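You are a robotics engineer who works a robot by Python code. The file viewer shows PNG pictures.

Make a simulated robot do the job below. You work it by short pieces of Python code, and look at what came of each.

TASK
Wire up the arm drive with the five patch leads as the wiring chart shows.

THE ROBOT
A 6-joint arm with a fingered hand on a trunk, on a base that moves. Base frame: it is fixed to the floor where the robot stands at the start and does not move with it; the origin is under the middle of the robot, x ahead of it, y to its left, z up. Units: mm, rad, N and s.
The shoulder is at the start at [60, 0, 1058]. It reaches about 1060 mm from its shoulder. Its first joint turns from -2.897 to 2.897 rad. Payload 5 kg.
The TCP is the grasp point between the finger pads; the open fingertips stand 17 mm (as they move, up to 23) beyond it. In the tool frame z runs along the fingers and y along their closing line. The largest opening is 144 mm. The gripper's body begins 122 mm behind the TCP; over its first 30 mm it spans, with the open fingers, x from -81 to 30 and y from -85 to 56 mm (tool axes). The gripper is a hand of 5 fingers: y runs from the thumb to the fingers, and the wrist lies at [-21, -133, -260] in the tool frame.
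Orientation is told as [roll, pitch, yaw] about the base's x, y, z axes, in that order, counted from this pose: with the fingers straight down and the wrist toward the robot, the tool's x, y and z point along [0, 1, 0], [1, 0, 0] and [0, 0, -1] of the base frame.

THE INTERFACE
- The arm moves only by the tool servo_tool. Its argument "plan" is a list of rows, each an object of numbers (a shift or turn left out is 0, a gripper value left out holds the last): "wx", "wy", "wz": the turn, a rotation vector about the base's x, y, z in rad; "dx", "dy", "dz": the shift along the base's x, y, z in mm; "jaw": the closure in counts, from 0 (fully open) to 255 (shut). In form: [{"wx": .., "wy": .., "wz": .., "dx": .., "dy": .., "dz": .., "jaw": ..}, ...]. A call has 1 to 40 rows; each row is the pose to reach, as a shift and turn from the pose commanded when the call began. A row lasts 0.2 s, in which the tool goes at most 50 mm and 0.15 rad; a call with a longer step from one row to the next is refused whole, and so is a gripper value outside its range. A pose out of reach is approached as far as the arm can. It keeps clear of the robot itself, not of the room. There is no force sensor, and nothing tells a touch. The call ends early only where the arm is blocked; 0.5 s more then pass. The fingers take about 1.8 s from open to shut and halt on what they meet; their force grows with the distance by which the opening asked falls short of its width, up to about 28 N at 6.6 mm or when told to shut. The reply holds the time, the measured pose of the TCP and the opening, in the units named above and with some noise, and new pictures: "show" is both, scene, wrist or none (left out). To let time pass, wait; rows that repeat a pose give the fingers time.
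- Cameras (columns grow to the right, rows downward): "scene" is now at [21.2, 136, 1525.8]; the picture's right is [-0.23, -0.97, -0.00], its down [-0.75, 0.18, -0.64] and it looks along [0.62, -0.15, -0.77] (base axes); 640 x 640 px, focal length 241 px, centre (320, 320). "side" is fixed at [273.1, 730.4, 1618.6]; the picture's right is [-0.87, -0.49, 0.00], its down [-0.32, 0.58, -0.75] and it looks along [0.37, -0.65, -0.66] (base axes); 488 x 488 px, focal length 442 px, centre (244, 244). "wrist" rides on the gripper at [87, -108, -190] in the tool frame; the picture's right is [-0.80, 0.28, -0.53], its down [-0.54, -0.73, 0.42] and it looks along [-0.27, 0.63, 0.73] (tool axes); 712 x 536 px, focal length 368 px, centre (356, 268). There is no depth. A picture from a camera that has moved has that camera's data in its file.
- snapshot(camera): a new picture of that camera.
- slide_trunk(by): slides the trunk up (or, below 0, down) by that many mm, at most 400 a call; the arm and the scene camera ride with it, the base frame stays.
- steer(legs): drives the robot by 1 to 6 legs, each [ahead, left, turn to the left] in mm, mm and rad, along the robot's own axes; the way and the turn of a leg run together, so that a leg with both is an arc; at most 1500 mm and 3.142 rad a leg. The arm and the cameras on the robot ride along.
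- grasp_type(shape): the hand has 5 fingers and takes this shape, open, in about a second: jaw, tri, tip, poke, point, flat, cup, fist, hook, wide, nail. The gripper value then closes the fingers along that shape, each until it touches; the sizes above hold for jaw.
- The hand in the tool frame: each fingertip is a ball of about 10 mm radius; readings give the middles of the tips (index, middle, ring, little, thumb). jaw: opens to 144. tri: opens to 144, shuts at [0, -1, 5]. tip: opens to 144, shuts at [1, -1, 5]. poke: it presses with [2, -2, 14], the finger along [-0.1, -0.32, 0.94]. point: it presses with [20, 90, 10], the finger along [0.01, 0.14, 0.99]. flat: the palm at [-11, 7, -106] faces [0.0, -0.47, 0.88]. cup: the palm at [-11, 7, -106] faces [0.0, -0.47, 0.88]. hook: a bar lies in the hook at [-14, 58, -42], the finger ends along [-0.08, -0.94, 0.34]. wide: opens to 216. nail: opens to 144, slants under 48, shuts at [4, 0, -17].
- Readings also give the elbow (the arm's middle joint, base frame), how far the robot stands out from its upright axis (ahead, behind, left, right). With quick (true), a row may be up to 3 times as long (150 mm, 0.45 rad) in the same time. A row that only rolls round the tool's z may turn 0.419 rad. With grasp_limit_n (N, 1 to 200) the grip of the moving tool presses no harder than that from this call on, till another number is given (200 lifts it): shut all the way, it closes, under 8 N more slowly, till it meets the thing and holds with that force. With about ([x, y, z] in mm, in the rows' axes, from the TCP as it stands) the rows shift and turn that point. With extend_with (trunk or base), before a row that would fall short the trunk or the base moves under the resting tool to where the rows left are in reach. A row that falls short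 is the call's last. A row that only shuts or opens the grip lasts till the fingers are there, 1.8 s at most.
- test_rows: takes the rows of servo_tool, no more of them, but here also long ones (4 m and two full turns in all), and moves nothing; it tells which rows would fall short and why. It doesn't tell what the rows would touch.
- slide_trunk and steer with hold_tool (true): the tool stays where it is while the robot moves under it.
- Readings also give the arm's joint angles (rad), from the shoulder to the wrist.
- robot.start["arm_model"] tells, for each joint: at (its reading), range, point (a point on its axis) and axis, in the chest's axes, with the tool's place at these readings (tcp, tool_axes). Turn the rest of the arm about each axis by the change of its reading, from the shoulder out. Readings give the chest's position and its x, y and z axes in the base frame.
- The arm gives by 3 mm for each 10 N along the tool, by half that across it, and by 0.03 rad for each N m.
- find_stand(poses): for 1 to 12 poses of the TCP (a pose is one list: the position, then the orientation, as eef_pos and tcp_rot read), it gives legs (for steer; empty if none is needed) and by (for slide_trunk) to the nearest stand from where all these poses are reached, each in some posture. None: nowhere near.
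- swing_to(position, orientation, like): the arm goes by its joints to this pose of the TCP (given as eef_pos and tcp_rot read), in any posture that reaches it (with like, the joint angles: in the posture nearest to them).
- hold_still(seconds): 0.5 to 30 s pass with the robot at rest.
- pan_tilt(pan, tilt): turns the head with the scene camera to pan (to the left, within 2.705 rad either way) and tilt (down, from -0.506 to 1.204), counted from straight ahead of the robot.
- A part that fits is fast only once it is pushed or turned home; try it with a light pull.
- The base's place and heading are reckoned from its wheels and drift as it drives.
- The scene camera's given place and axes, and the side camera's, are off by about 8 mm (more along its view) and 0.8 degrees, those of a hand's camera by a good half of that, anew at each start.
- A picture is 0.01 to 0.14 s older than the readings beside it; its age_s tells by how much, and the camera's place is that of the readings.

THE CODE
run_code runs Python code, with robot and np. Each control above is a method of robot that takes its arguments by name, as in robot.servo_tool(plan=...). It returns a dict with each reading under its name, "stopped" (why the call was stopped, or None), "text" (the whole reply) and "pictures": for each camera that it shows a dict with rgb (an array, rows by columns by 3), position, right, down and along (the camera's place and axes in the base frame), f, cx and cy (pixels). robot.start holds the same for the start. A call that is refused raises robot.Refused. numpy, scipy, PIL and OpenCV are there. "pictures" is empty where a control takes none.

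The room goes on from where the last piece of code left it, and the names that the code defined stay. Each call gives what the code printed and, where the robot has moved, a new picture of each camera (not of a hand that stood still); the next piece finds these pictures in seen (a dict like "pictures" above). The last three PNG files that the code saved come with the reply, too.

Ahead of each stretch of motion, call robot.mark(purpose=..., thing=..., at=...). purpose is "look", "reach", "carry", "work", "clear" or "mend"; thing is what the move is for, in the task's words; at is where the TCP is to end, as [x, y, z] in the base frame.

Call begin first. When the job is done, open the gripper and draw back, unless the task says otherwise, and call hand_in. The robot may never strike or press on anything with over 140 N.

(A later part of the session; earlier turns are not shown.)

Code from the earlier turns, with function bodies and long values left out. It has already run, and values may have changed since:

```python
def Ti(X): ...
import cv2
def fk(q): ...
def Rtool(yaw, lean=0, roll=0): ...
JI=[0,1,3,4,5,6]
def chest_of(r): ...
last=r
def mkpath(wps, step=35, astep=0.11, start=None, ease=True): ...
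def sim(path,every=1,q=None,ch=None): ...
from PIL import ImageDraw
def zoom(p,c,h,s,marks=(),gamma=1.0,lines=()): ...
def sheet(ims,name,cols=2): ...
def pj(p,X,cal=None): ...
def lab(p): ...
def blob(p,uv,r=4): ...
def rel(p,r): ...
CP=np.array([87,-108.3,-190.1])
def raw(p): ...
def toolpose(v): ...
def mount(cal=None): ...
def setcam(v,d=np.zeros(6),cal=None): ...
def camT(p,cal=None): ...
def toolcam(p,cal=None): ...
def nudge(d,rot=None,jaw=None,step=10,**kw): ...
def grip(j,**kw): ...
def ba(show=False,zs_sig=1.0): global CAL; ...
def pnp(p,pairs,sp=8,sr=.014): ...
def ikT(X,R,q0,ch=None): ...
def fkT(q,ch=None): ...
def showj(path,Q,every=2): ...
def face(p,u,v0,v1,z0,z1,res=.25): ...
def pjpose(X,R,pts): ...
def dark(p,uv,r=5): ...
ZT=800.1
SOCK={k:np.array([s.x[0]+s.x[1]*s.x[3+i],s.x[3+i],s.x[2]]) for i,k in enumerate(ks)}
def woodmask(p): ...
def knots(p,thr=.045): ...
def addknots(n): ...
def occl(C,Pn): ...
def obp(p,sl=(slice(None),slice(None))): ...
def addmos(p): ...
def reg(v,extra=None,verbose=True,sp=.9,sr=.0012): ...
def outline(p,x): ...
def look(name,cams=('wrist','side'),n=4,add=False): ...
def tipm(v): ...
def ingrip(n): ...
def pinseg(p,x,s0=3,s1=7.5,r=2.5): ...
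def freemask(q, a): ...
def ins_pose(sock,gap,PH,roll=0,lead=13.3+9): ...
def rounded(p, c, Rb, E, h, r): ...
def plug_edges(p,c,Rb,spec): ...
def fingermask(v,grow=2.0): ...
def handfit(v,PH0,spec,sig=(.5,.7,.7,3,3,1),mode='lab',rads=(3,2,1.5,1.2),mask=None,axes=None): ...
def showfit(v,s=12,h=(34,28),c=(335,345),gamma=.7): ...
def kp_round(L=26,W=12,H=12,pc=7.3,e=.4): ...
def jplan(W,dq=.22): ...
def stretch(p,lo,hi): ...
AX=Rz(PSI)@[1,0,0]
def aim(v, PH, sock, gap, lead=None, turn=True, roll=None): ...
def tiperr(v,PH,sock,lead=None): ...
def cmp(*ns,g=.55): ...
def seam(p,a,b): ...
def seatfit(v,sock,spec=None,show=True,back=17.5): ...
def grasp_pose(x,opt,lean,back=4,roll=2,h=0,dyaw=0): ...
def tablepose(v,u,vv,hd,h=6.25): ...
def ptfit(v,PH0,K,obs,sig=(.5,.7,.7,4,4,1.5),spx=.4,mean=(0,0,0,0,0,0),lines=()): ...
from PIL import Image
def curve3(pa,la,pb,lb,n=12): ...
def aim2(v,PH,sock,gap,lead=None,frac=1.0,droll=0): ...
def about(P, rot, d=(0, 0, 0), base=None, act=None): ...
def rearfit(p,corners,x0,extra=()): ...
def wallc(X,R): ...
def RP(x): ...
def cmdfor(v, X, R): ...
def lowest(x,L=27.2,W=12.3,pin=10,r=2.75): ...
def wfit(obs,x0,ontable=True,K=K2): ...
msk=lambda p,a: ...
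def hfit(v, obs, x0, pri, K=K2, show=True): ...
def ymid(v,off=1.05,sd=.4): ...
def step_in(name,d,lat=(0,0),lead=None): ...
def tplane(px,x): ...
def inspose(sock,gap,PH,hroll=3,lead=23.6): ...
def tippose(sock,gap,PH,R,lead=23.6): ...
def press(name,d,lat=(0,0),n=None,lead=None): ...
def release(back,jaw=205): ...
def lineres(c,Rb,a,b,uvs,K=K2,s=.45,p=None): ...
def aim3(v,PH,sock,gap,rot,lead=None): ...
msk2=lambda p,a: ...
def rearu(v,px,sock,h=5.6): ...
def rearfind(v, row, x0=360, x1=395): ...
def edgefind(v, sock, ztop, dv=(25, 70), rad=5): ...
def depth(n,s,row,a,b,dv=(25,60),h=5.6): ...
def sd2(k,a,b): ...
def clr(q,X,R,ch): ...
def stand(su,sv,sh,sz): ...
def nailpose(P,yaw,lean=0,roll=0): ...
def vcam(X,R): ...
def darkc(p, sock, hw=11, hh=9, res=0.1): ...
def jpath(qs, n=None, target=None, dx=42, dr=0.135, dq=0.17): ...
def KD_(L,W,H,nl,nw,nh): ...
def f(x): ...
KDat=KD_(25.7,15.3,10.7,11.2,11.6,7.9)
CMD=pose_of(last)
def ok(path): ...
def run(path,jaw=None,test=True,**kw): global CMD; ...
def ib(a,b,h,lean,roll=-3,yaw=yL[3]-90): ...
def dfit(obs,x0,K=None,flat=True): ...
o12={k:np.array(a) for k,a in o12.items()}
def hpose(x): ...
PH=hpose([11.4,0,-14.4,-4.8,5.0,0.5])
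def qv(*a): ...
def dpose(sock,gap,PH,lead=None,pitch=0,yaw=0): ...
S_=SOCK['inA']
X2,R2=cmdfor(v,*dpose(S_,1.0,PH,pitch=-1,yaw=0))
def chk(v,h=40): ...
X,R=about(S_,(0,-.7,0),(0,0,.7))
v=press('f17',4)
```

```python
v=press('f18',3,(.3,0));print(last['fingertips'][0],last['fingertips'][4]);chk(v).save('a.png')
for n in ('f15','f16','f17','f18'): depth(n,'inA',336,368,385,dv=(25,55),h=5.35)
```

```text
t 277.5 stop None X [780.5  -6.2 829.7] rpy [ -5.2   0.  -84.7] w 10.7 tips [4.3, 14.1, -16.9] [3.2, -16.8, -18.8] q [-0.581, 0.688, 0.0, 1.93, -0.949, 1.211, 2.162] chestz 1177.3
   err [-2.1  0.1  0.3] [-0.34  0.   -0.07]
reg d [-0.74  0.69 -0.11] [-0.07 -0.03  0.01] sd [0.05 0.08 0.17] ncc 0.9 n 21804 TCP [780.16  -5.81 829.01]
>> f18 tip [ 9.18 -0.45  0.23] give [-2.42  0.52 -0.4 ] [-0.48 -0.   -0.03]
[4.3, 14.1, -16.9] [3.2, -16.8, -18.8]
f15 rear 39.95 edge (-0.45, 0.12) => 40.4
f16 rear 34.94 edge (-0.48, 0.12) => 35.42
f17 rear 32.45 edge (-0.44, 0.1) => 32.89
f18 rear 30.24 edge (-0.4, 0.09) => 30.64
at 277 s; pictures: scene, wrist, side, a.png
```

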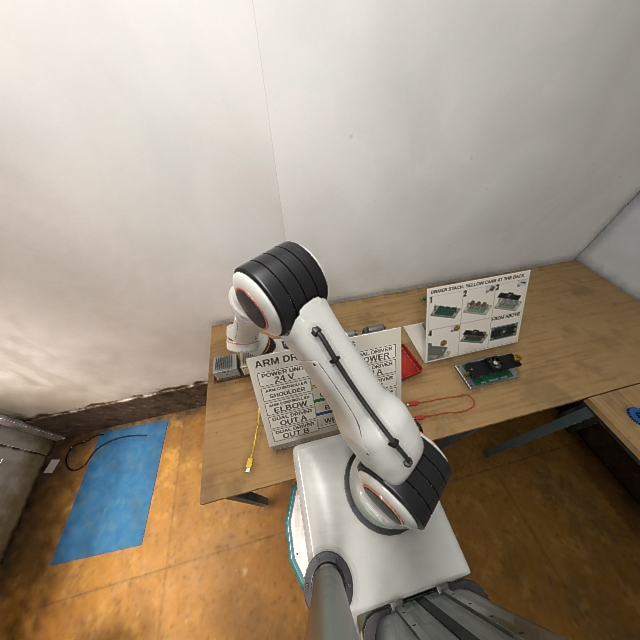

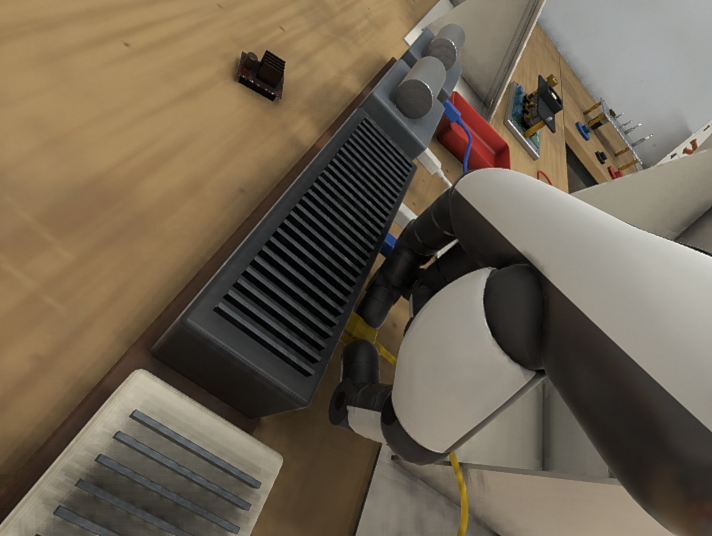

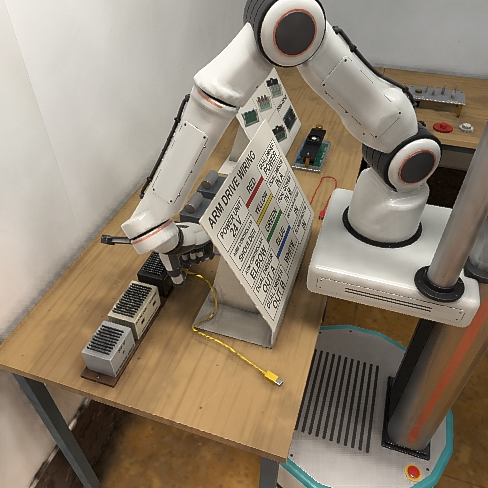

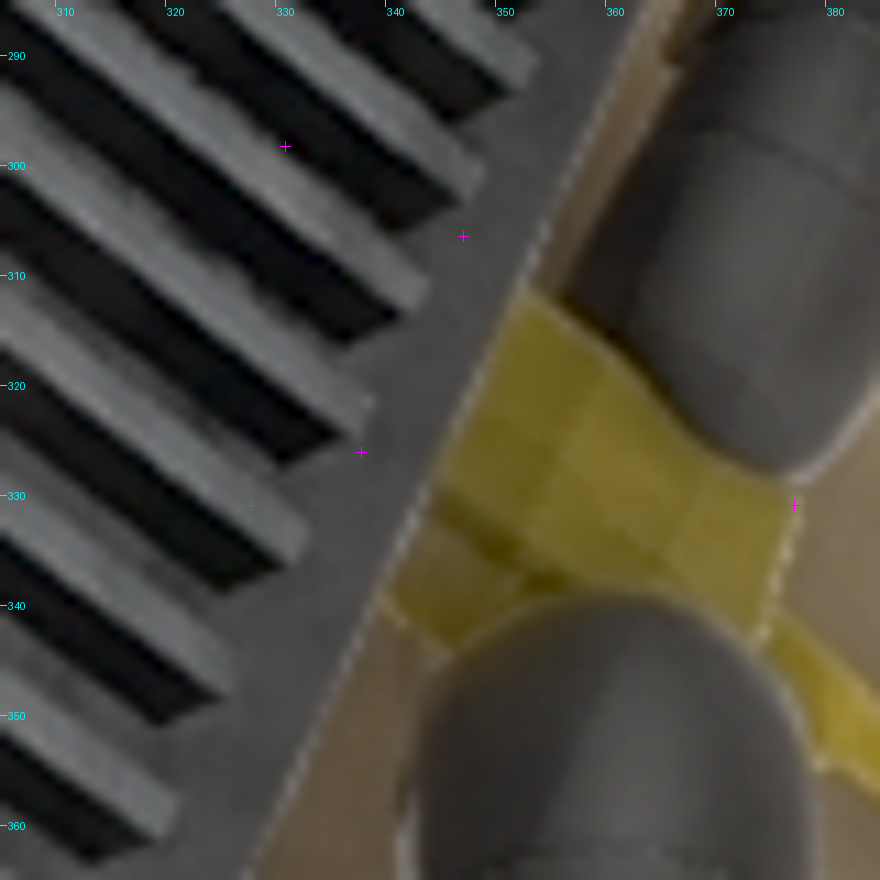

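```python
v=press('f19',3,(.2,0));print(last['fingertips'][0],last['fingertips'][4]);chk(v).save('a.png')
depth('f19','inA',336,368,385,dv=(25,55),h=5.35)
```

```text
t 278.1 stop None X [781.2  -7.1 829.9] rpy [ -5.2  -0.1 -84.8] w 10.7 tips [3.8, 15.5, -17.5] [3.2, -16.8, -18.8] q [-0.579, 0.689, 0.0, 1.925, -0.949, 1.215, 2.161] chestz 1176.6
   err [-4.4 -1.   0.5] [-0.45 -0.01 -0.13]
reg d [-0.18  0.32 -0.75] [-0.08  0.    0.04] sd [0.05 0.08 0.17] ncc 0.91 n 21848 TCP [781.33  -6.1  829.  ]
>> f19 tip [10.35 -0.76  0.22] give [-4.25  0.01 -0.41] [-0.47  0.   -0.07]
[3.8, 15.5, -17.5] [3.2, -16.8, -18.8]
f19 rear 29.47 edge (-0.25, 0.14) => 29.72
at 278 s; pictures: scene, wrist, side, a.png
```

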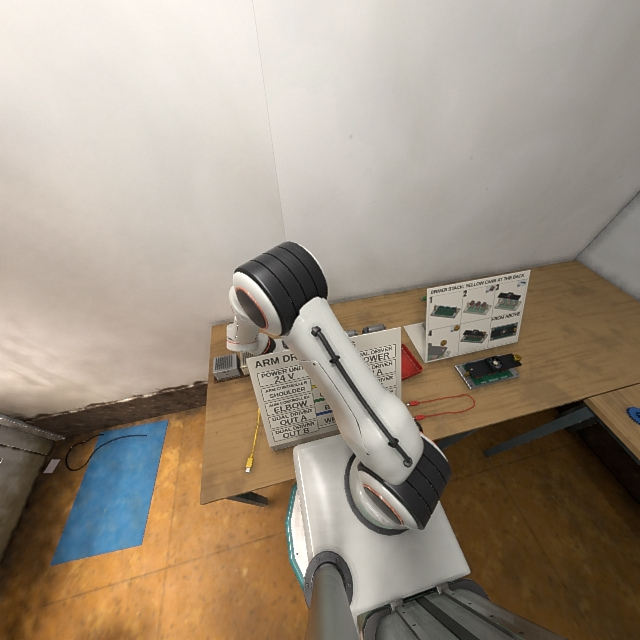

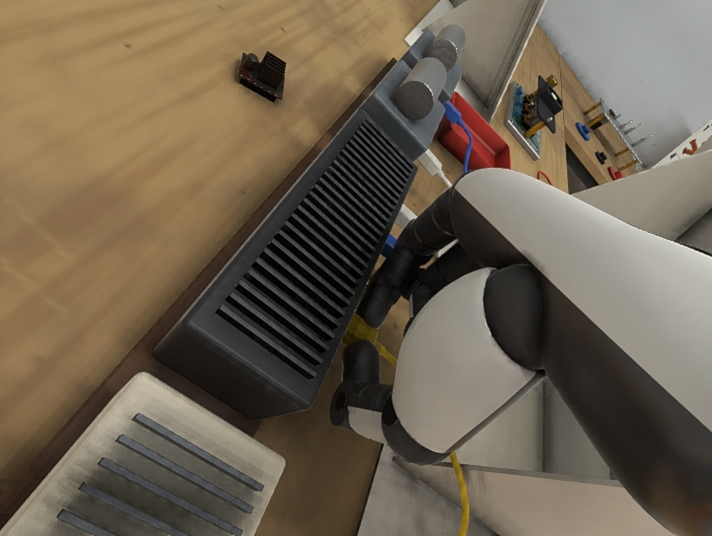

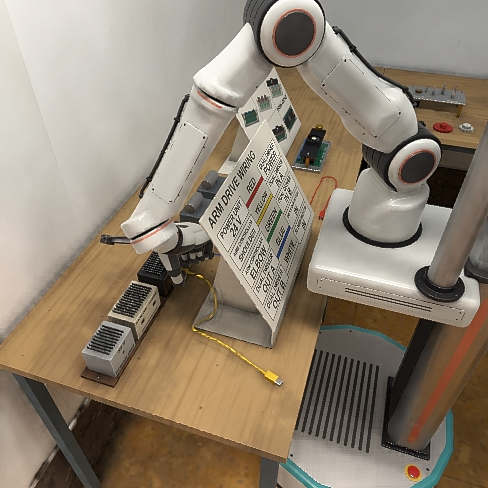

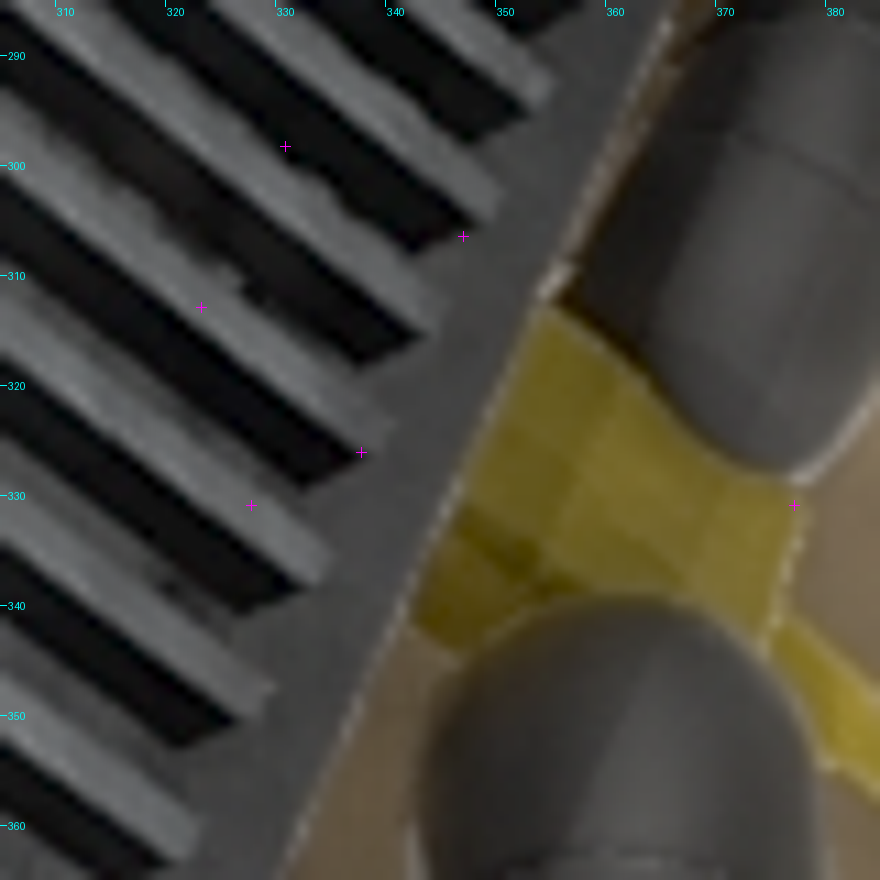

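```python
v=press('f20',2,(.2,0));print(last['fingertips'][0],last['fingertips'][4]);chk(v).save('a.png')
depth('f20','inA',336,368,385,dv=(25,55),h=5.35)
```

```text
t 278.8 stop None X [781.8  -6.8 829.8] rpy [ -5.2  -0.2 -84.9] w 11.0 tips [3.8, 15.5, -17.5] [2.3, -16.0, -19.3] q [-0.579, 0.693, 0.0, 1.922, -0.951, 1.216, 2.161] chestz 1176.6
   err [-5.8 -0.9  0.4] [-0.56 -0.08 -0.19]
reg d [-0.28  0.18 -0.4 ] [-0.05 -0.01  0.01] sd [0.05 0.08 0.18] ncc 0.91 n 21841 TCP [781.76  -6.1  828.97]
>> f20 tip [10.77 -0.79  0.23] give [-5.82 -0.22 -0.44] [-0.54 -0.06 -0.12]
[3.8, 15.5, -17.5] [2.3, -16.0, -19.3]
f20 rear 29.32 edge (-0.23, 0.13) => 29.55
at 279 s; pictures: scene, wrist, side, a.png
```

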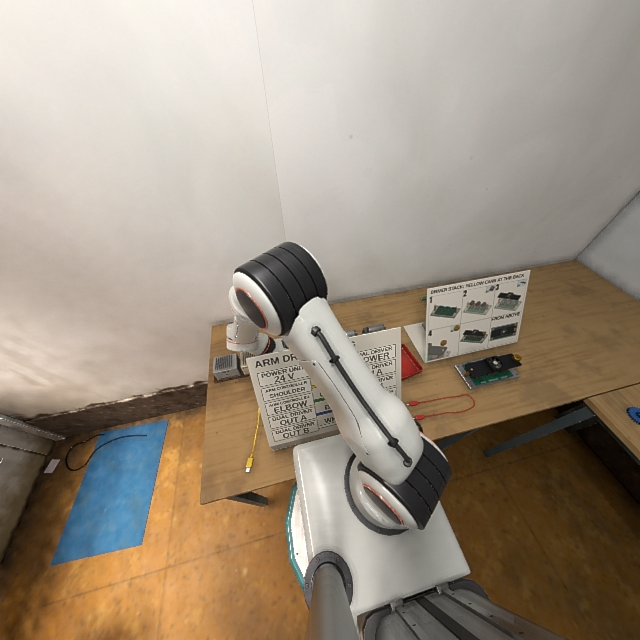

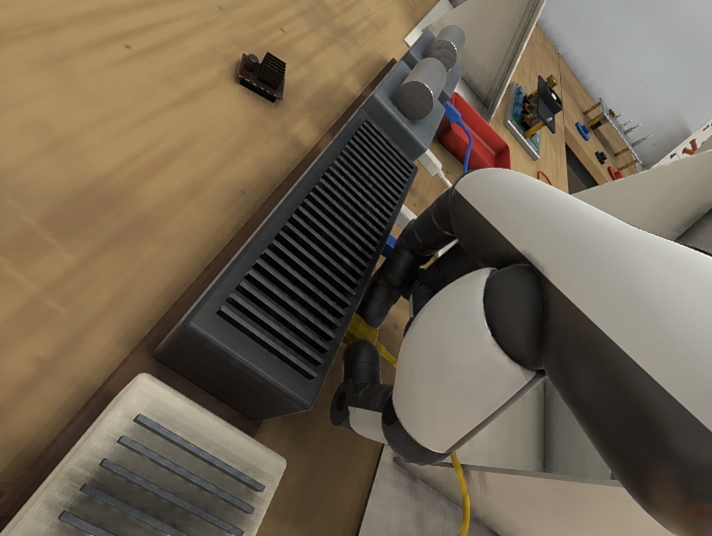

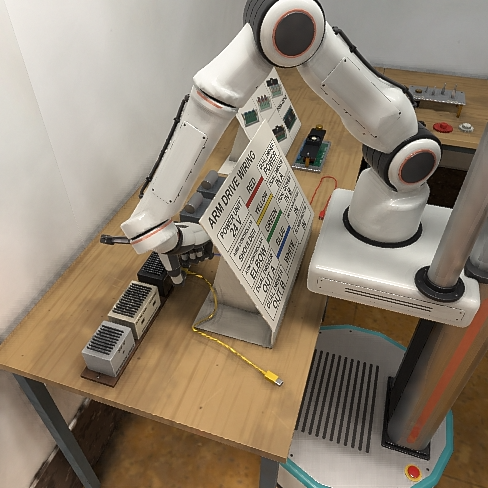

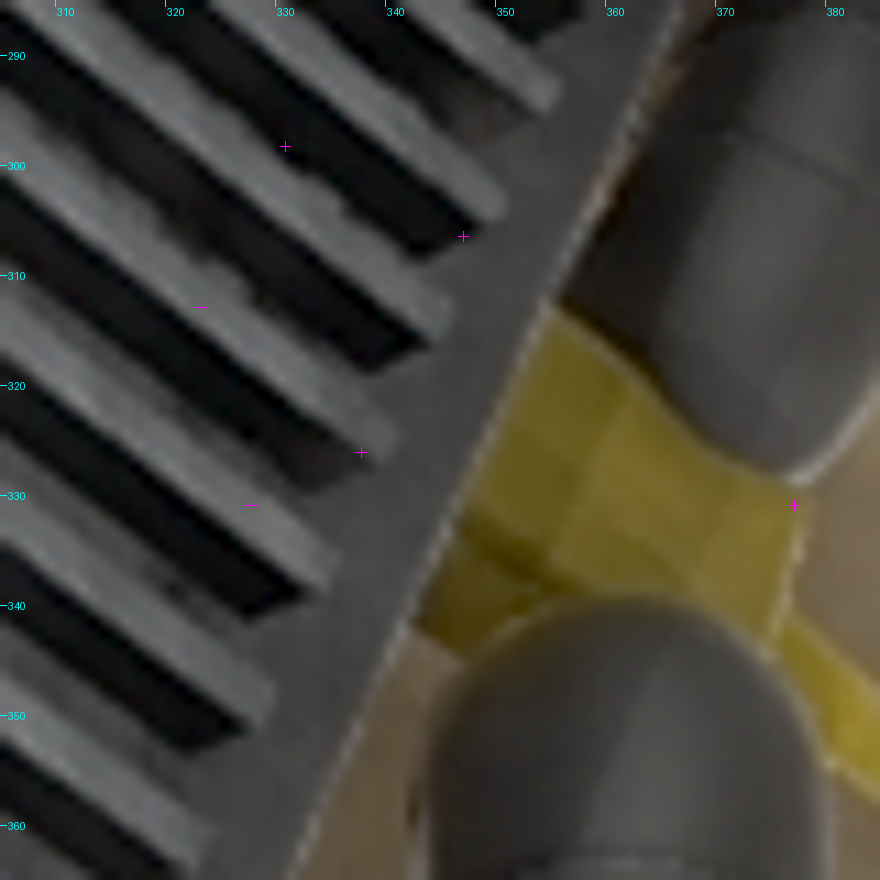

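```python
v=press('f21',-7.5,(-.5,0),n=3);print(last['fingertips'][0],last['fingertips'][4]);chk(v).save('a.png')
depth('f21','inA',336,368,385,dv=(25,55),h=5.35)
```

```text
test: every row is in reach
t 279.6 stop None X [780.4  -5.4 828.2] rpy [ -4.9  -0.1 -84.7] w 11.2 tips [4.8, 13.4, -16.7] [3.5, -16.4, -19.1] q [-0.581, 0.686, 0.0, 1.932, -0.949, 1.208, 2.168] chestz 1177.5
   err [ 0.3  1.  -1.2] [-0.37 -0.29 -0.01]
reg d [ 0.43 -0.09  0.18] [-0.03 -0.01  0.05] sd [0.05 0.08 0.17] ncc 0.91 n 21912 TCP [780.93  -5.6  828.59]
>> f21 tip [ 9.9  -0.23 -0.04] give [ 0.85  0.86 -0.82] [-0.39 -0.21  0.01]
[4.8, 13.4, -16.7] [3.5, -16.4, -19.1]
f21 rear 28.98 edge (-0.39, 0.12) => 29.37
at 280 s; pictures: scene, wrist, side, a.png
```

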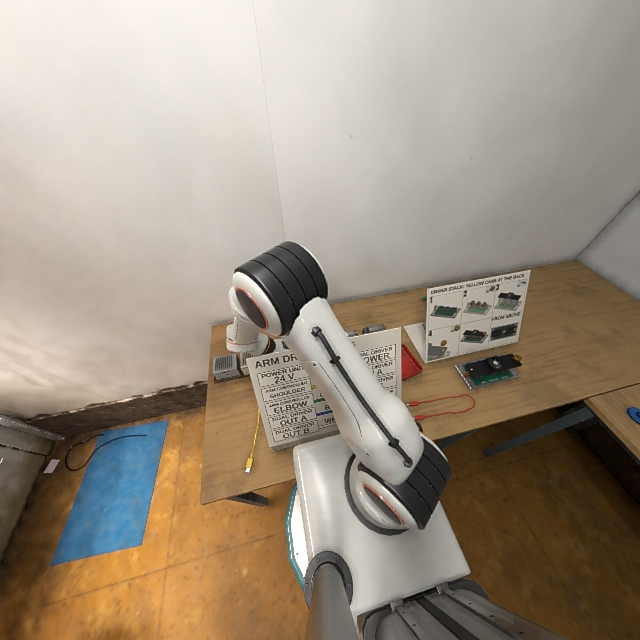

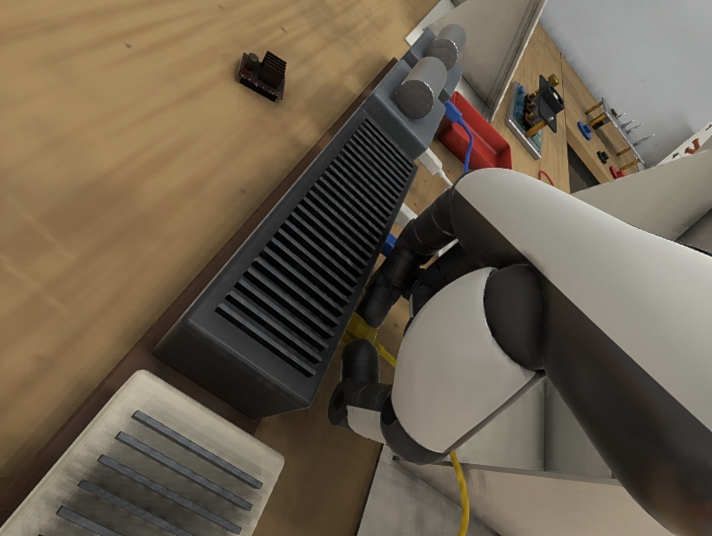

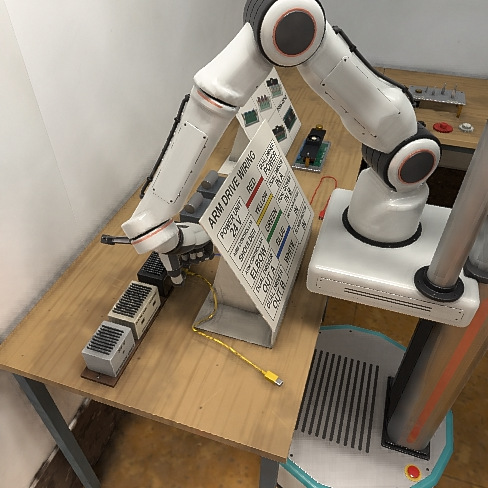

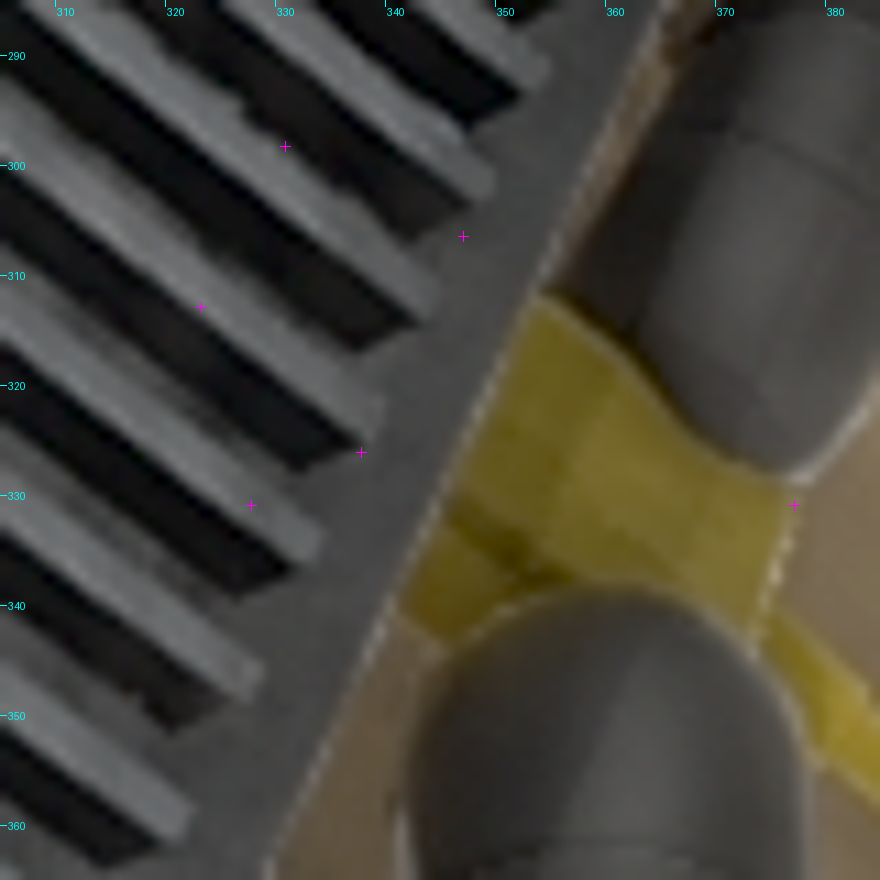

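```python
robot.mark(purpose='clear',thing='yellow lead',at=list(Ti(np.array([790,-5,920.]))))
run((CMD,[(CMD[0]+AX*1.2,CMD[1])]),255);grip(206)
v=look('f22',('wrist',),n=3);v['cmd']=CMD;chk(v,50).save('a.png')
ch=chest_of(last);out=[]
for P in ((1028,-681),(979.5,-684)):
  for yaw in (-45,-35,-28,-20):
    for lean in (-25,-35,-42):
        X,R=nailpose(P,yaw,lean,0);q,e=ikT(X,R,qv(.3,1.2,1.1,-1.5,.8,.7),ch)
        c=clr(q,X,R,ch);print(P,yaw,lean,round(e),q[JI].round(2),c,round((X+R@CP)[2]))
```

```text
t 280.0 stop None X [780.3  -5.  828.5] rpy [ -5.2  -0.1 -84.7] w 11.2 tips [4.7, 15.1, -17.2] [3.5, -16.4, -19.1] q [-0.581, 0.686, 0.0, 1.93, -0.948, 1.211, 2.162] chestz 1177.5
   err [-1.   1.5 -0.9] [-0.39 -0.06 -0.07]
t 281.7 stop None X [780.7  -5.3 827.4] rpy [ -5.2   0.  -84.6] w 28.8 tips [2.8, 23.7, -16.2] [2.9, -26.2, -17.8] q [-0.583, 0.689, 0.0, 1.929, -0.948, 1.21, 2.162] chestz 1177.5
   err [-0.5  1.2 -2. ] [-0.34  0.    0.04]
reg d [ 0.35 -0.18  0.38] [-0.07 -0.04 -0.02] sd [0.05 0.09 0.19] ncc 0.91 n 21645 TCP [780.93  -4.68 828.25]
(1028, -681) -45 -25 0 [ 0.55  1.43  0.61 -1.04  0.79  0.44] {'chart1': (76, 141, 389, 461), 'chart2': (278, 59, 145, 249), 'wall': (122, 56)} 932
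(1028, -681) -45 -35 0 [ 0.5   1.58  0.35 -1.2   1.01  0.32] {'chart1': (20, 128, 400, 479), 'chart2': (265, 79, 176, 274), 'wall': (95, 43)} 904
(1028, -681) -45 -42 5 [ 0.47  1.68  0.21 -1.31  1.11  0.26] {'chart1': (3, 125, 403, 492), 'chart2': (263, 97, 190, 290), 'wall': (86, 36)} 883
(1028, -681) -35 -25 0 [ 0.58  1.33  0.79 -1.    0.57  0.41] {'chart1': (110, 148, 374, 434), 'chart2': (295, 47, 120, 220), 'wall': (148, 88)} 932
(1028, -681) -35 -35 0 [ 0.53  1.39  0.73 -1.27  0.71  0.49] {'chart1': (87, 137, 377, 449), 'chart2': (287, 67, 147, 243), 'wall': (125, 77)} 904
(1028, -681) -35 -42 0 [ 0.49  1.44  0.67 -1.41  0.82  0.49] {'chart1': (65, 131, 383, 461), 'chart2': (281, 84, 167, 259), 'wall': (111, 71)} 883
(1028, -681) -28 -25 0 [ 0.61  1.29  0.87 -0.93  0.43  0.32] {'chart1': (126, 152, 367, 418), 'chart2': (303, 39, 104, 200), 'wall': (165, 111)} 932
(1028, -681) -28 -35 0 [ 0.55  1.32  0.86 -1.32  0.55  0.55] {'chart1': (111, 140, 364, 430), 'chart2': (299, 55, 127, 222), 'wall': (146, 102)} 904
(1028, -681) -28 -42 0 [ 0.52  1.35  0.84 -1.51  0.66  0.62] {'chart1': (97, 133, 366, 440), 'chart2': (295, 72, 145, 237), 'wall': (135, 97)} 883
(1028, -681) -20 -25 0 [ 0.63  1.26  0.92 -0.74  0.3   0.09] {'chart1': (139, 158, 362, 401), 'chart2': (310, 31, 87, 178), 'wall': (183, 136)} 932
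(1028, -681) -20 -35 0 [ 0.58  1.27  0.97 -1.38  0.38  0.6 ] {'chart1': (131, 144, 352, 410), 'chart2': (310, 37, 106, 197), 'wall': (169, 129)} 904
(1028, -681) -20 -42 0 [ 0.55  1.29  0.98 -1.66  0.49  0.76] {'chart1': (122, 135, 350, 418), 'chart2': (307, 54, 122, 211), 'wall': (161, 126)} 883
(979.5, -684) -45 -25 0 [ 0.59  1.25  0.96 -1.19  0.64  0.69] {'chart1': (140, 152, 353, 424), 'chart2': (316, 40, 98, 206), 'wall': (171, 105)} 932
(979.5, -684) -45 -35 0 [ 0.54  1.32  0.87 -1.37  0.82  0.66] {'chart1': (112, 139, 362, 441), 'chart2': (301, 61, 130, 231), 'wall': (143, 91)} 904
(979.5, -684) -45 -42 0 [ 0.51  1.38  0.78 -1.47  0.95  0.6 ] {'chart1': (86, 132, 372, 454), 'chart2': (290, 78, 153, 247), 'wall': (125, 84)} 883
(979.5, -684) -35 -25 0 [ 0.63  1.19  1.07 -1.2   0.45  0.66] {'chart1': (160, 159, 341, 398), 'chart2': (330, 27, 74, 177), 'wall': (196, 137)} 932
(979.5, -684) -35 -35 0 [ 0.57  1.23  1.04 -1.47  0.61  0.76] {'chart1': (142, 144, 341, 412), 'chart2': (320, 43, 102, 200), 'wall': (174, 126)} 904
(979.5, -684) -35 -42 0 [ 0.53  1.27  1.   -1.6   0.73  0.77] {'chart1': (126, 134, 345, 423), 'chart2': (312, 62, 123, 216), 'wall': (159, 120)} 883
(979.5, -684) -28 -25 0 [ 0.65  1.17  1.12 -1.18  0.32  0.61] {'chart1': (171, 164, 335, 382), 'chart2': (337, 17, 59, 157), 'wall': (213, 159)} 932
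(979.5, -684) -28 -35 0 [ 0.59  1.19  1.13 -1.58  0.48  0.85] {'chart1': (158, 148, 329, 393), 'chart2': (331, 27, 84, 179), 'wall': (195, 150)} 904
(979.5, -684) -28 -42 0 [ 0.56  1.22  1.11 -1.74  0.6   0.89] {'chart1': (145, 137, 330, 403), 'chart2': (324, 48, 102, 193), 'wall': (183, 145)} 883
(979.5, -684) -20 -25 0 [ 0.68  1.15  1.16 -1.03  0.18  0.42] {'chart1': (180, 170, 333, 366), 'chart2': (343, 5, 44, 135), 'wall': (231, 184)} 932
(979.5, -684) -20 -35 0 [ 0.62  1.15  1.2  -1.76  0.33  0.99] {'chart1': (172, 153, 320, 374), 'chart2': (341, 8, 63, 154), 'wall': (218, 178)} 904
(979.5, -684) -20 -42 0 [ 0.59  1.17  1.21 -1.96  0.47  1.07] {'chart1': (162, 141, 316, 382), 'chart2': (336, 30, 78, 168), 'wall': (209, 174)} 883
at 282 s; pictures: scene, wrist, side, a.png
```

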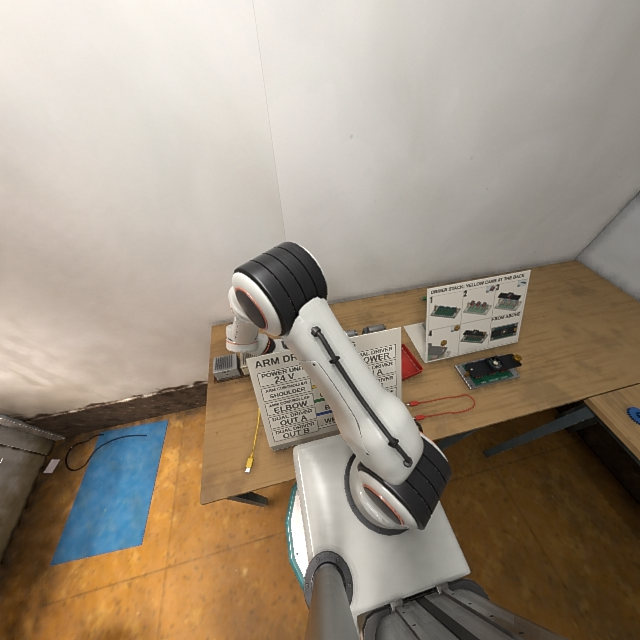

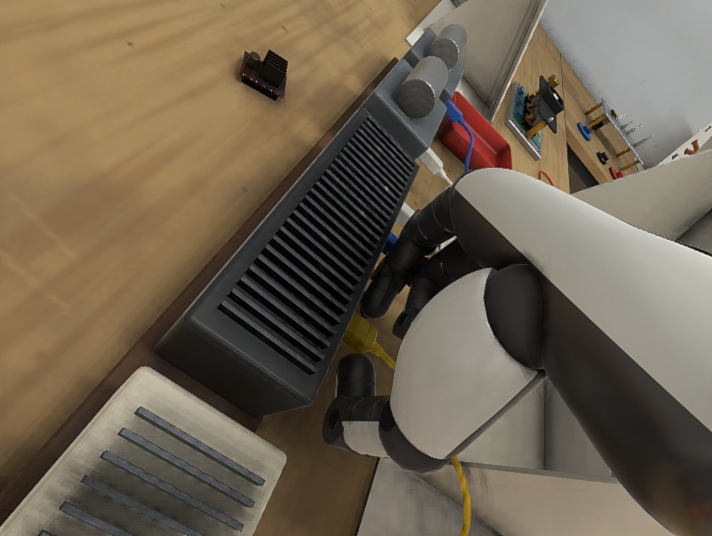

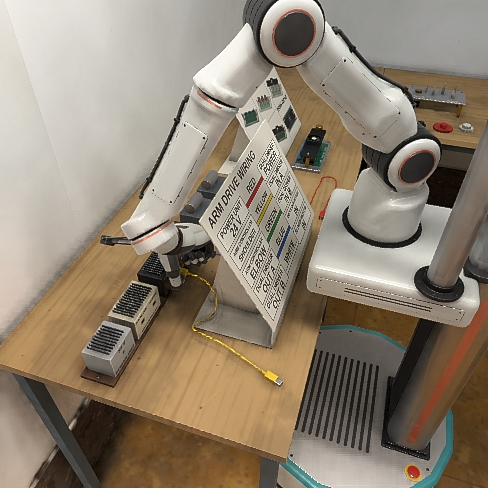

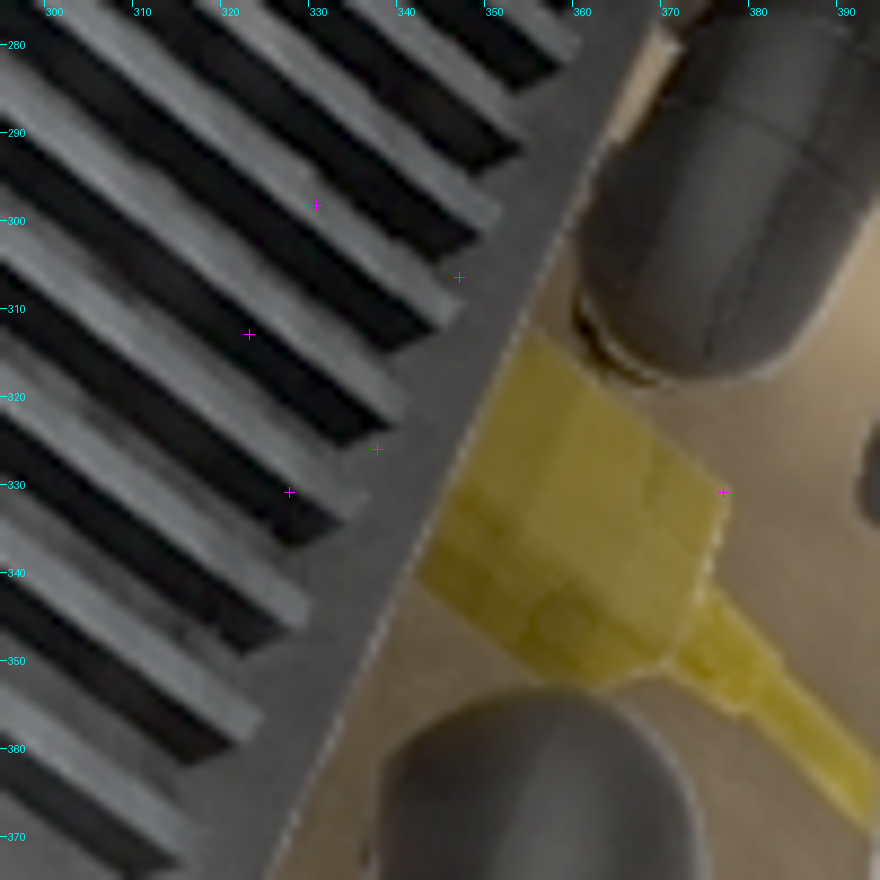

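```python
out=[];qq=qv(0,.5,1.9,-1.1,1,1.8)
for yaw in (-60,-45,-30,-15):
  for lean in (0,-12,-24):
    for cv_ in (-200,-240,-280):
      for z in (925,945,970):
        R=Rtool(yaw,lean,0);cam=R@mount()[0];X=np.array([800-cam[0],cv_-cam[1],z]);p=vcam(X,R);a,b=pj(p,SOCK['m1']-AX*3),pj(p,SOCK['m2']-AX*3)
        if min(a[0],b[0])<25 or max(a[1],b[1])>520 or b[0]>320: continue
        q,e=ikT(X,R,qq);c=clr(q,X,R,ch);m=min(c['chart1'][1:]+c['chart2'][1:])
        if m>72: out.append((round(np.linalg.norm(p['CM'][0]-SOCK['m2'])),yaw,lean,X.round(),a.round(),b.round(),c['chart1'],c['chart2'],q[JI].round(2)))
out.sort(key=lambda a:a[0])
for o in out[:14]: print(o)
```

```text
(296, -30, -12, array([ 833., -369.,  925.]), array([ 46., 414.]), array([257., 396.]), (309, 82, 76, 122), (601, 278, 153, 298), array([ 0.34,  0.29,  2.27, -1.79,  0.33,  1.67]))
(296, -15, -12, array([ 876., -355.,  925.]), array([ 48., 427.]), array([254., 453.]), (309, 97, 96, 123), (594, 258, 159, 298), array([ 0.35,  0.34,  2.2 , -2.08,  0.15,  1.81]))
(300, -30, 0, array([ 853., -375.,  925.]), array([ 57., 471.]), array([269., 436.]), (309, 81, 77, 119), (596, 241, 123, 263), array([ 0.47,  0.31,  2.23, -2.48,  0.07,  2.5 ]))
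(300, -15, 0, array([ 886., -357.,  925.]), array([ 65., 462.]), array([270., 479.]), (309, 101, 101, 121), (587, 217, 131, 263), array([ 0.47,  0.37,  2.14, -1.51, -0.14,  1.41]))
(313, -30, -12, array([ 833., -369.,  945.]), array([ 42., 416.]), array([244., 398.]), (309, 98, 86, 119), (601, 287, 155, 300), array([ 0.34,  0.24,  2.27, -1.61,  0.33,  1.48]))
(313, -15, -12, array([ 876., -355.,  945.]), array([ 43., 428.]), array([240., 452.]), (309, 111, 108, 120), (600, 267, 158, 300), array([ 0.35,  0.29,  2.19, -1.69,  0.13,  1.43]))
(319, -30, 0, array([ 853., -375.,  945.]), array([ 60., 472.]), array([259., 438.]), (309, 98, 89, 120), (601, 251, 125, 267), array([ 0.47,  0.27,  2.23, -1.5 ,  0.04,  1.53]))
(319, -15, 0, array([ 886., -357.,  945.]), array([ 67., 464.]), array([260., 479.]), (309, 115, 113, 122), (594, 228, 131, 267), array([ 0.47,  0.33,  2.14, -1.86, -0.15,  1.78]))
(334, -30, 0, array([ 853., -335.,  945.]), array([138., 459.]), array([307., 431.]), (309, 96, 83, 120), (601, 280, 164, 305), array([ 0.38,  0.23,  2.28, -1.68,  0.11,  1.75]))
(334, -15, 0, array([ 886., -317.,  945.]), array([140., 470.]), array([309., 483.]), (309, 109, 106, 122), (600, 258, 171, 305), array([ 0.39,  0.29,  2.19, -1.8 , -0.09,  1.75]))
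(336, -45, -12, array([ 788., -372.,  970.]), array([ 32., 407.]), array([221., 354.]), (309, 114, 73, 118), (601, 321, 174, 304), array([ 0.3 ,  0.13,  2.33, -1.39,  0.54,  1.38]))
(336, -30, -12, array([ 833., -369.,  970.]), array([ 37., 417.]), array([229., 400.]), (309, 120, 98, 120), (601, 299, 158, 304), array([ 0.34,  0.18,  2.26, -1.4 ,  0.34,  1.25]))
(336, -15, -12, array([ 876., -355.,  970.]), array([ 38., 429.]), array([225., 451.]), (309, 131, 122, 121), (601, 280, 160, 305), array([ 0.35,  0.24,  2.19, -1.18,  0.14,  0.91]))
(342, -45, 0, array([ 816., -384.,  970.]), array([ 57., 482.]), array([240., 408.]), (309, 113, 81, 124), (601, 289, 143, 273), array([ 0.44,  0.15,  2.3 , -1.3 ,  0.26,  1.45]))
at 282 s; pictures: none, as the robot has not moved
```

```python
X,R=CMD;Rl=Rtool(-31,-18,0);cam=Rl@mount()[0];Xl=np.array([807-cam[0],-232-cam[1],952]);print(Xl)
W=[(X+[0,0,40],R),(np.array([800,-25,925.]),Rtool(-82,-6,0)),(np.array([828,-170,965.]),Rtool(-60,-10,0)),(Xl,Rl)]
path=mkpath(W,40,.12,start=CMD);q=sim(path,2)
robot.mark(purpose='reach',thing='green lead',at=list(Ti(np.array([1020,-690,800.]))))
run(path,206)
v=look('g1',('wrist','side'),n=10);v['cmd']=CMD
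def top(p,z,u0,u1,v0,v1,res=.1):
    U,V=np.meshgrid(np.arange(u1,u0,-res),np.arange(v1,v0,-res),indexing='ij')
    q=pj(p,np.stack([U,V,np.full_like(U,z)],-1)).astype(np.float32)-.5
    a=cv2.remap(p['rgb'],q[...,0],q[...,1],cv2.INTER_CUBIC);im=Image.fromarray((255*(a/255.)**.6).astype(np.uint8));d=ImageDraw.Draw(im)
    for t in range(int(np.ceil(v0/10))*10,int(v1),10): d.line([((v1-t)/res,0),((v1-t)/res,6)],fill=(0,255,255));d.text(((v1-t)/res+2,6),str(t),fill=(0,255,255))
    for t in range(int(np.ceil(u0/5))*5,int(u1),5): d.line([(0,(u1-t)/res),(6,(u1-t)/res)],fill=(0,255,255));d.text((8,(u1-t)/res-5),str(t),fill=(0,255,255))
    return im
sheet([top(v['wrist'],848,SOCK[k][0]-50,SOCK[k][0]+15,SOCK[k][1]-30,SOCK[k][1]+30) for k in('m1','m2')],'a.png')
```

```text
[ 827.91 -416.56  952.  ]
0 [781.  -6. 851.] [-0.57  0.63  1.95 -0.95  1.24  2.12] 0 {'chart1': (75, 90, 210), 'rib1': (165, 99, 228)}
2 [788. -12. 900.] [-0.56  0.53  1.95 -0.97  1.33  2.  ] 0 {'chart1': (102, 94, 201), 'rib1': (193, 118, 243)}
4 [808. -44. 938.] [-0.49  0.44  1.97 -1.03  1.34  1.85] 0 {'chart1': (131, 109, 208)}
6 [ 824. -122.  961.] [-0.34  0.33  2.08 -1.13  1.19  1.67] 0 {'chart1': (146, 121, 204)}
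8 [ 828. -207.  965.] [-0.15  0.25  2.18 -1.23  0.97  1.53] 0 {'chart1': (140, 118, 185)}
10 [ 828. -283.  964.] [ 0.03  0.22  2.24 -1.34  0.78  1.44] 0 {'chart1': (129, 112, 164)}
12 [ 828. -345.  960.] [ 0.2   0.23  2.25 -1.45  0.6   1.37] 0 {'chart1': (120, 105, 146)}
14 [ 828. -395.  955.] [ 0.33  0.25  2.23 -1.55  0.46  1.34] 0 {'chart1': (111, 98, 132)}
15 [ 828. -417.  952.] [ 0.38  0.27  2.21 -1.6   0.41  1.34] 0 {'chart1': (106, 96, 126), 'chart2': (266, 121, 266)}
test: every row is in reach
t 286.0 stop None X [ 829.  -414.4  950.9] rpy [-17.8  -0.1 -31. ] w 29.0 tips [2.8, 23.7, -16.2] [2.9, -26.2, -17.8] q [0.372, 0.271, 0.0, 2.222, -1.621, 0.41, 1.368] chestz 1178.3
   err [ 1.1  2.2 -1.1] [ 0.15 -0.22  0.  ]
reg d [-1.29 -0.38 -1.14] [ 0.   -0.21  0.07] sd [0.06 0.09 0.07] ncc 0.94 n 33230 TCP [ 827.64 -415.1   950.29]
at 286 s; pictures: scene, wrist, side, a.png
```

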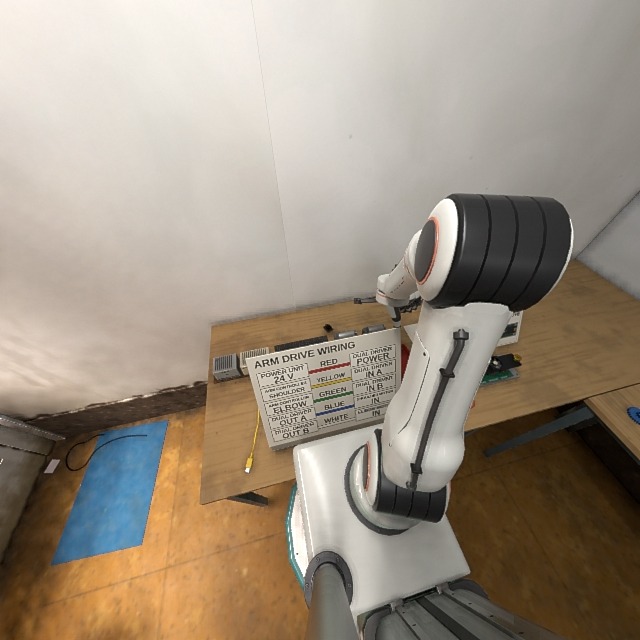

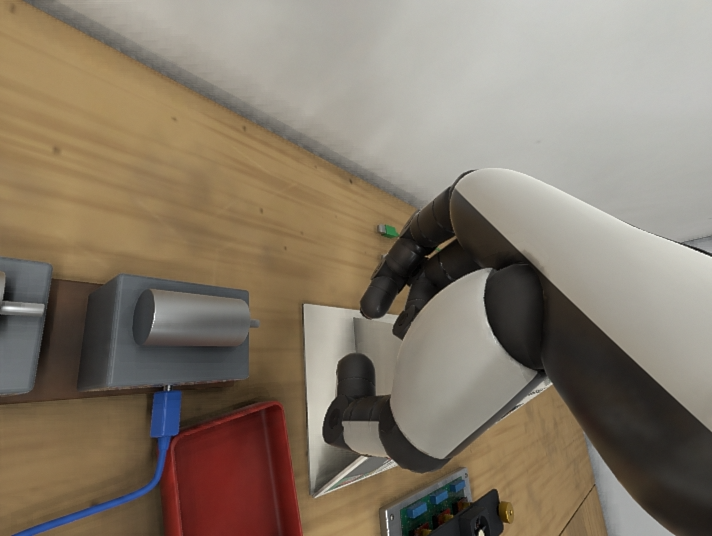

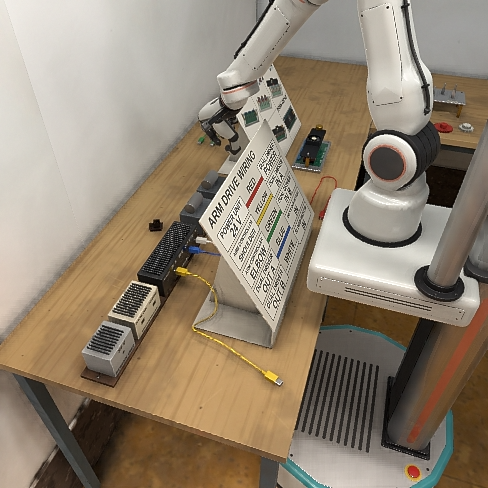

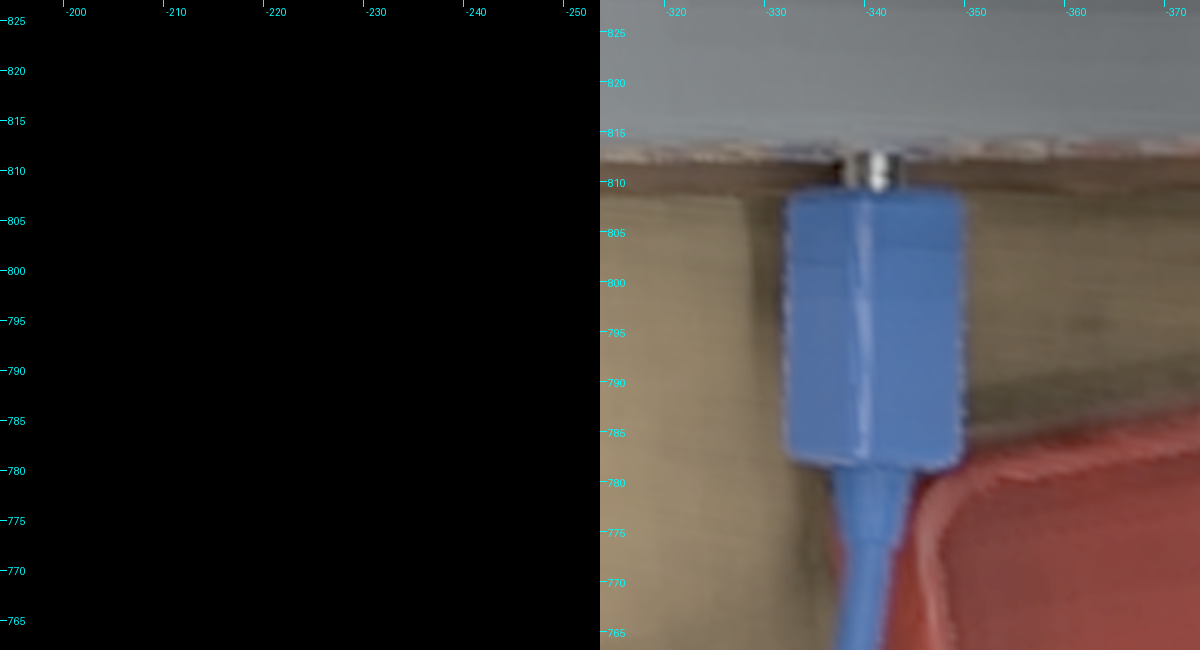

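```python
addmos(v['wrist'])
def ballpose(P,h,yaw,lean,roll=0,mid=(2.9,-1.2,-17)):
    R=Rtool(yaw,lean,roll);return np.array([P[0],P[1],ZT+h])-R@np.array(mid),R
Xh,Rh=ballpose((1029,-655),50,-28,-42)
W=[(np.array([925,-455,935.]),Rtool(-32,-28,0)),(np.array([1000,-570,885.]),Rtool(-30,-39,0)),(Xh,Rh)]
path=mkpath(W,36,.12,start=CMD);q=np.array(last['joint angles'])
for X,R in path[1]+[ballpose((1028,-681),13,-26,-42),ballpose((1028,-681),13,-28,-40),ballpose((1028,-681),13,-24,-45)]:
    q,e=ikT(X,R,q);print(X.round(),q[JI].round(2),round(e),clr(q,X,R,ch),(X+R@CP).round())
print(pj(vcam(Xh,Rh),[[1028,-681,806],[979.5,-684,806]]));ok(path)
```

```text
[ 850. -421.  950.] [ 0.35  0.33  2.14 -1.57  0.47  1.28] 0 {'chart1': (309, 121, 116, 152), 'chart2': (595, 258, 115, 262), 'wall': (342, 281)} [ 833. -240. 1099.]
[ 873. -429.  947.] [ 0.32  0.4   2.05 -1.54  0.52  1.22] 0 {'chart1': (309, 140, 139, 180), 'chart2': (584, 249, 111, 259), 'wall': (313, 254)} [ 860. -242. 1090.]
[ 899. -439.  942.] [ 0.3   0.48  1.95 -1.53  0.59  1.15] 0 {'chart1': (303, 158, 164, 211), 'chart2': (569, 240, 113, 256), 'wall': (281, 224)} [ 890. -247. 1078.]
[ 924. -454.  935.] [ 0.29  0.57  1.84 -1.52  0.65  1.08] 0 {'chart1': (290, 174, 191, 244), 'chart2': (548, 231, 119, 254), 'wall': (248, 194)} [ 920. -256. 1063.]
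[ 948. -477.  926.] [ 0.3   0.67  1.72 -1.53  0.69  1.02] 0 {'chart1': (275, 184, 215, 273), 'chart2': (521, 217, 127, 247), 'wall': (219, 169)} [ 945. -273. 1045.]
[ 970. -508.  912.] [ 0.32  0.77  1.59 -1.55  0.72  0.95] 0 {'chart1': (255, 188, 241, 302), 'chart2': (485, 198, 136, 238), 'wall': (192, 145)} [ 969. -300. 1022.]
[ 989. -543.  897.] [ 0.35  0.88  1.45 -1.56  0.74  0.89] 0 {'chart1': (232, 185, 266, 330), 'chart2': (447, 180, 144, 231), 'wall': (169, 126)} [ 988. -330.  997.]
[1002. -575.  883.] [ 0.38  0.97  1.34 -1.58  0.75  0.83] 0 {'chart1': (210, 178, 287, 353), 'chart2': (414, 165, 148, 228), 'wall': (153, 113)} [1001. -358.  975.]
[1011. -603.  870.] [ 0.41  1.05  1.24 -1.57  0.73  0.78] 0 {'chart1': (191, 170, 304, 371), 'chart2': (387, 146, 147, 224), 'wall': (145, 105)} [1009. -385.  959.]
[1017. -628.  858.] [ 0.44  1.11  1.15 -1.56  0.71  0.74] 0 {'chart1': (173, 161, 319, 387), 'chart2': (364, 130, 144, 223), 'wall': (139, 100)} [1014. -409.  945.]
[1021. -648.  848.] [ 0.46  1.17  1.06 -1.55  0.7   0.69] 0 {'chart1': (157, 153, 332, 401), 'chart2': (345, 115, 141, 223), 'wall': (135, 97)} [1017. -429.  933.]
[1024. -668.  839.] [ 0.48  1.22  0.99 -1.53  0.69  0.65] 0 {'chart1': (140, 146, 344, 413), 'chart2': (329, 101, 139, 224), 'wall': (133, 96)} [1018. -447.  922.]
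[1023. -694.  802.] [ 0.52  1.33  0.89 -1.54  0.62  0.65] 0 {'chart1': (106, 134, 360, 433), 'chart2': (300, 70, 139, 229), 'wall': (140, 104)} [1010. -474.  885.]
[1023. -693.  802.] [ 0.52  1.34  0.86 -1.46  0.63  0.61] 0 {'chart1': (104, 135, 364, 436), 'chart2': (298, 69, 139, 231), 'wall': (137, 98)} [1016. -476.  892.]
[1023. -694.  803.] [ 0.51  1.33  0.92 -1.65  0.62  0.71] 0 {'chart1': (107, 131, 357, 432), 'chart2': (301, 74, 141, 228), 'wall': (143, 110)} [1004. -471.  876.]
[[319.9  336.1 ]
 [311.18 406.46]]
test: every row is in reach
at 286 s; pictures: scene, wrist, side
```

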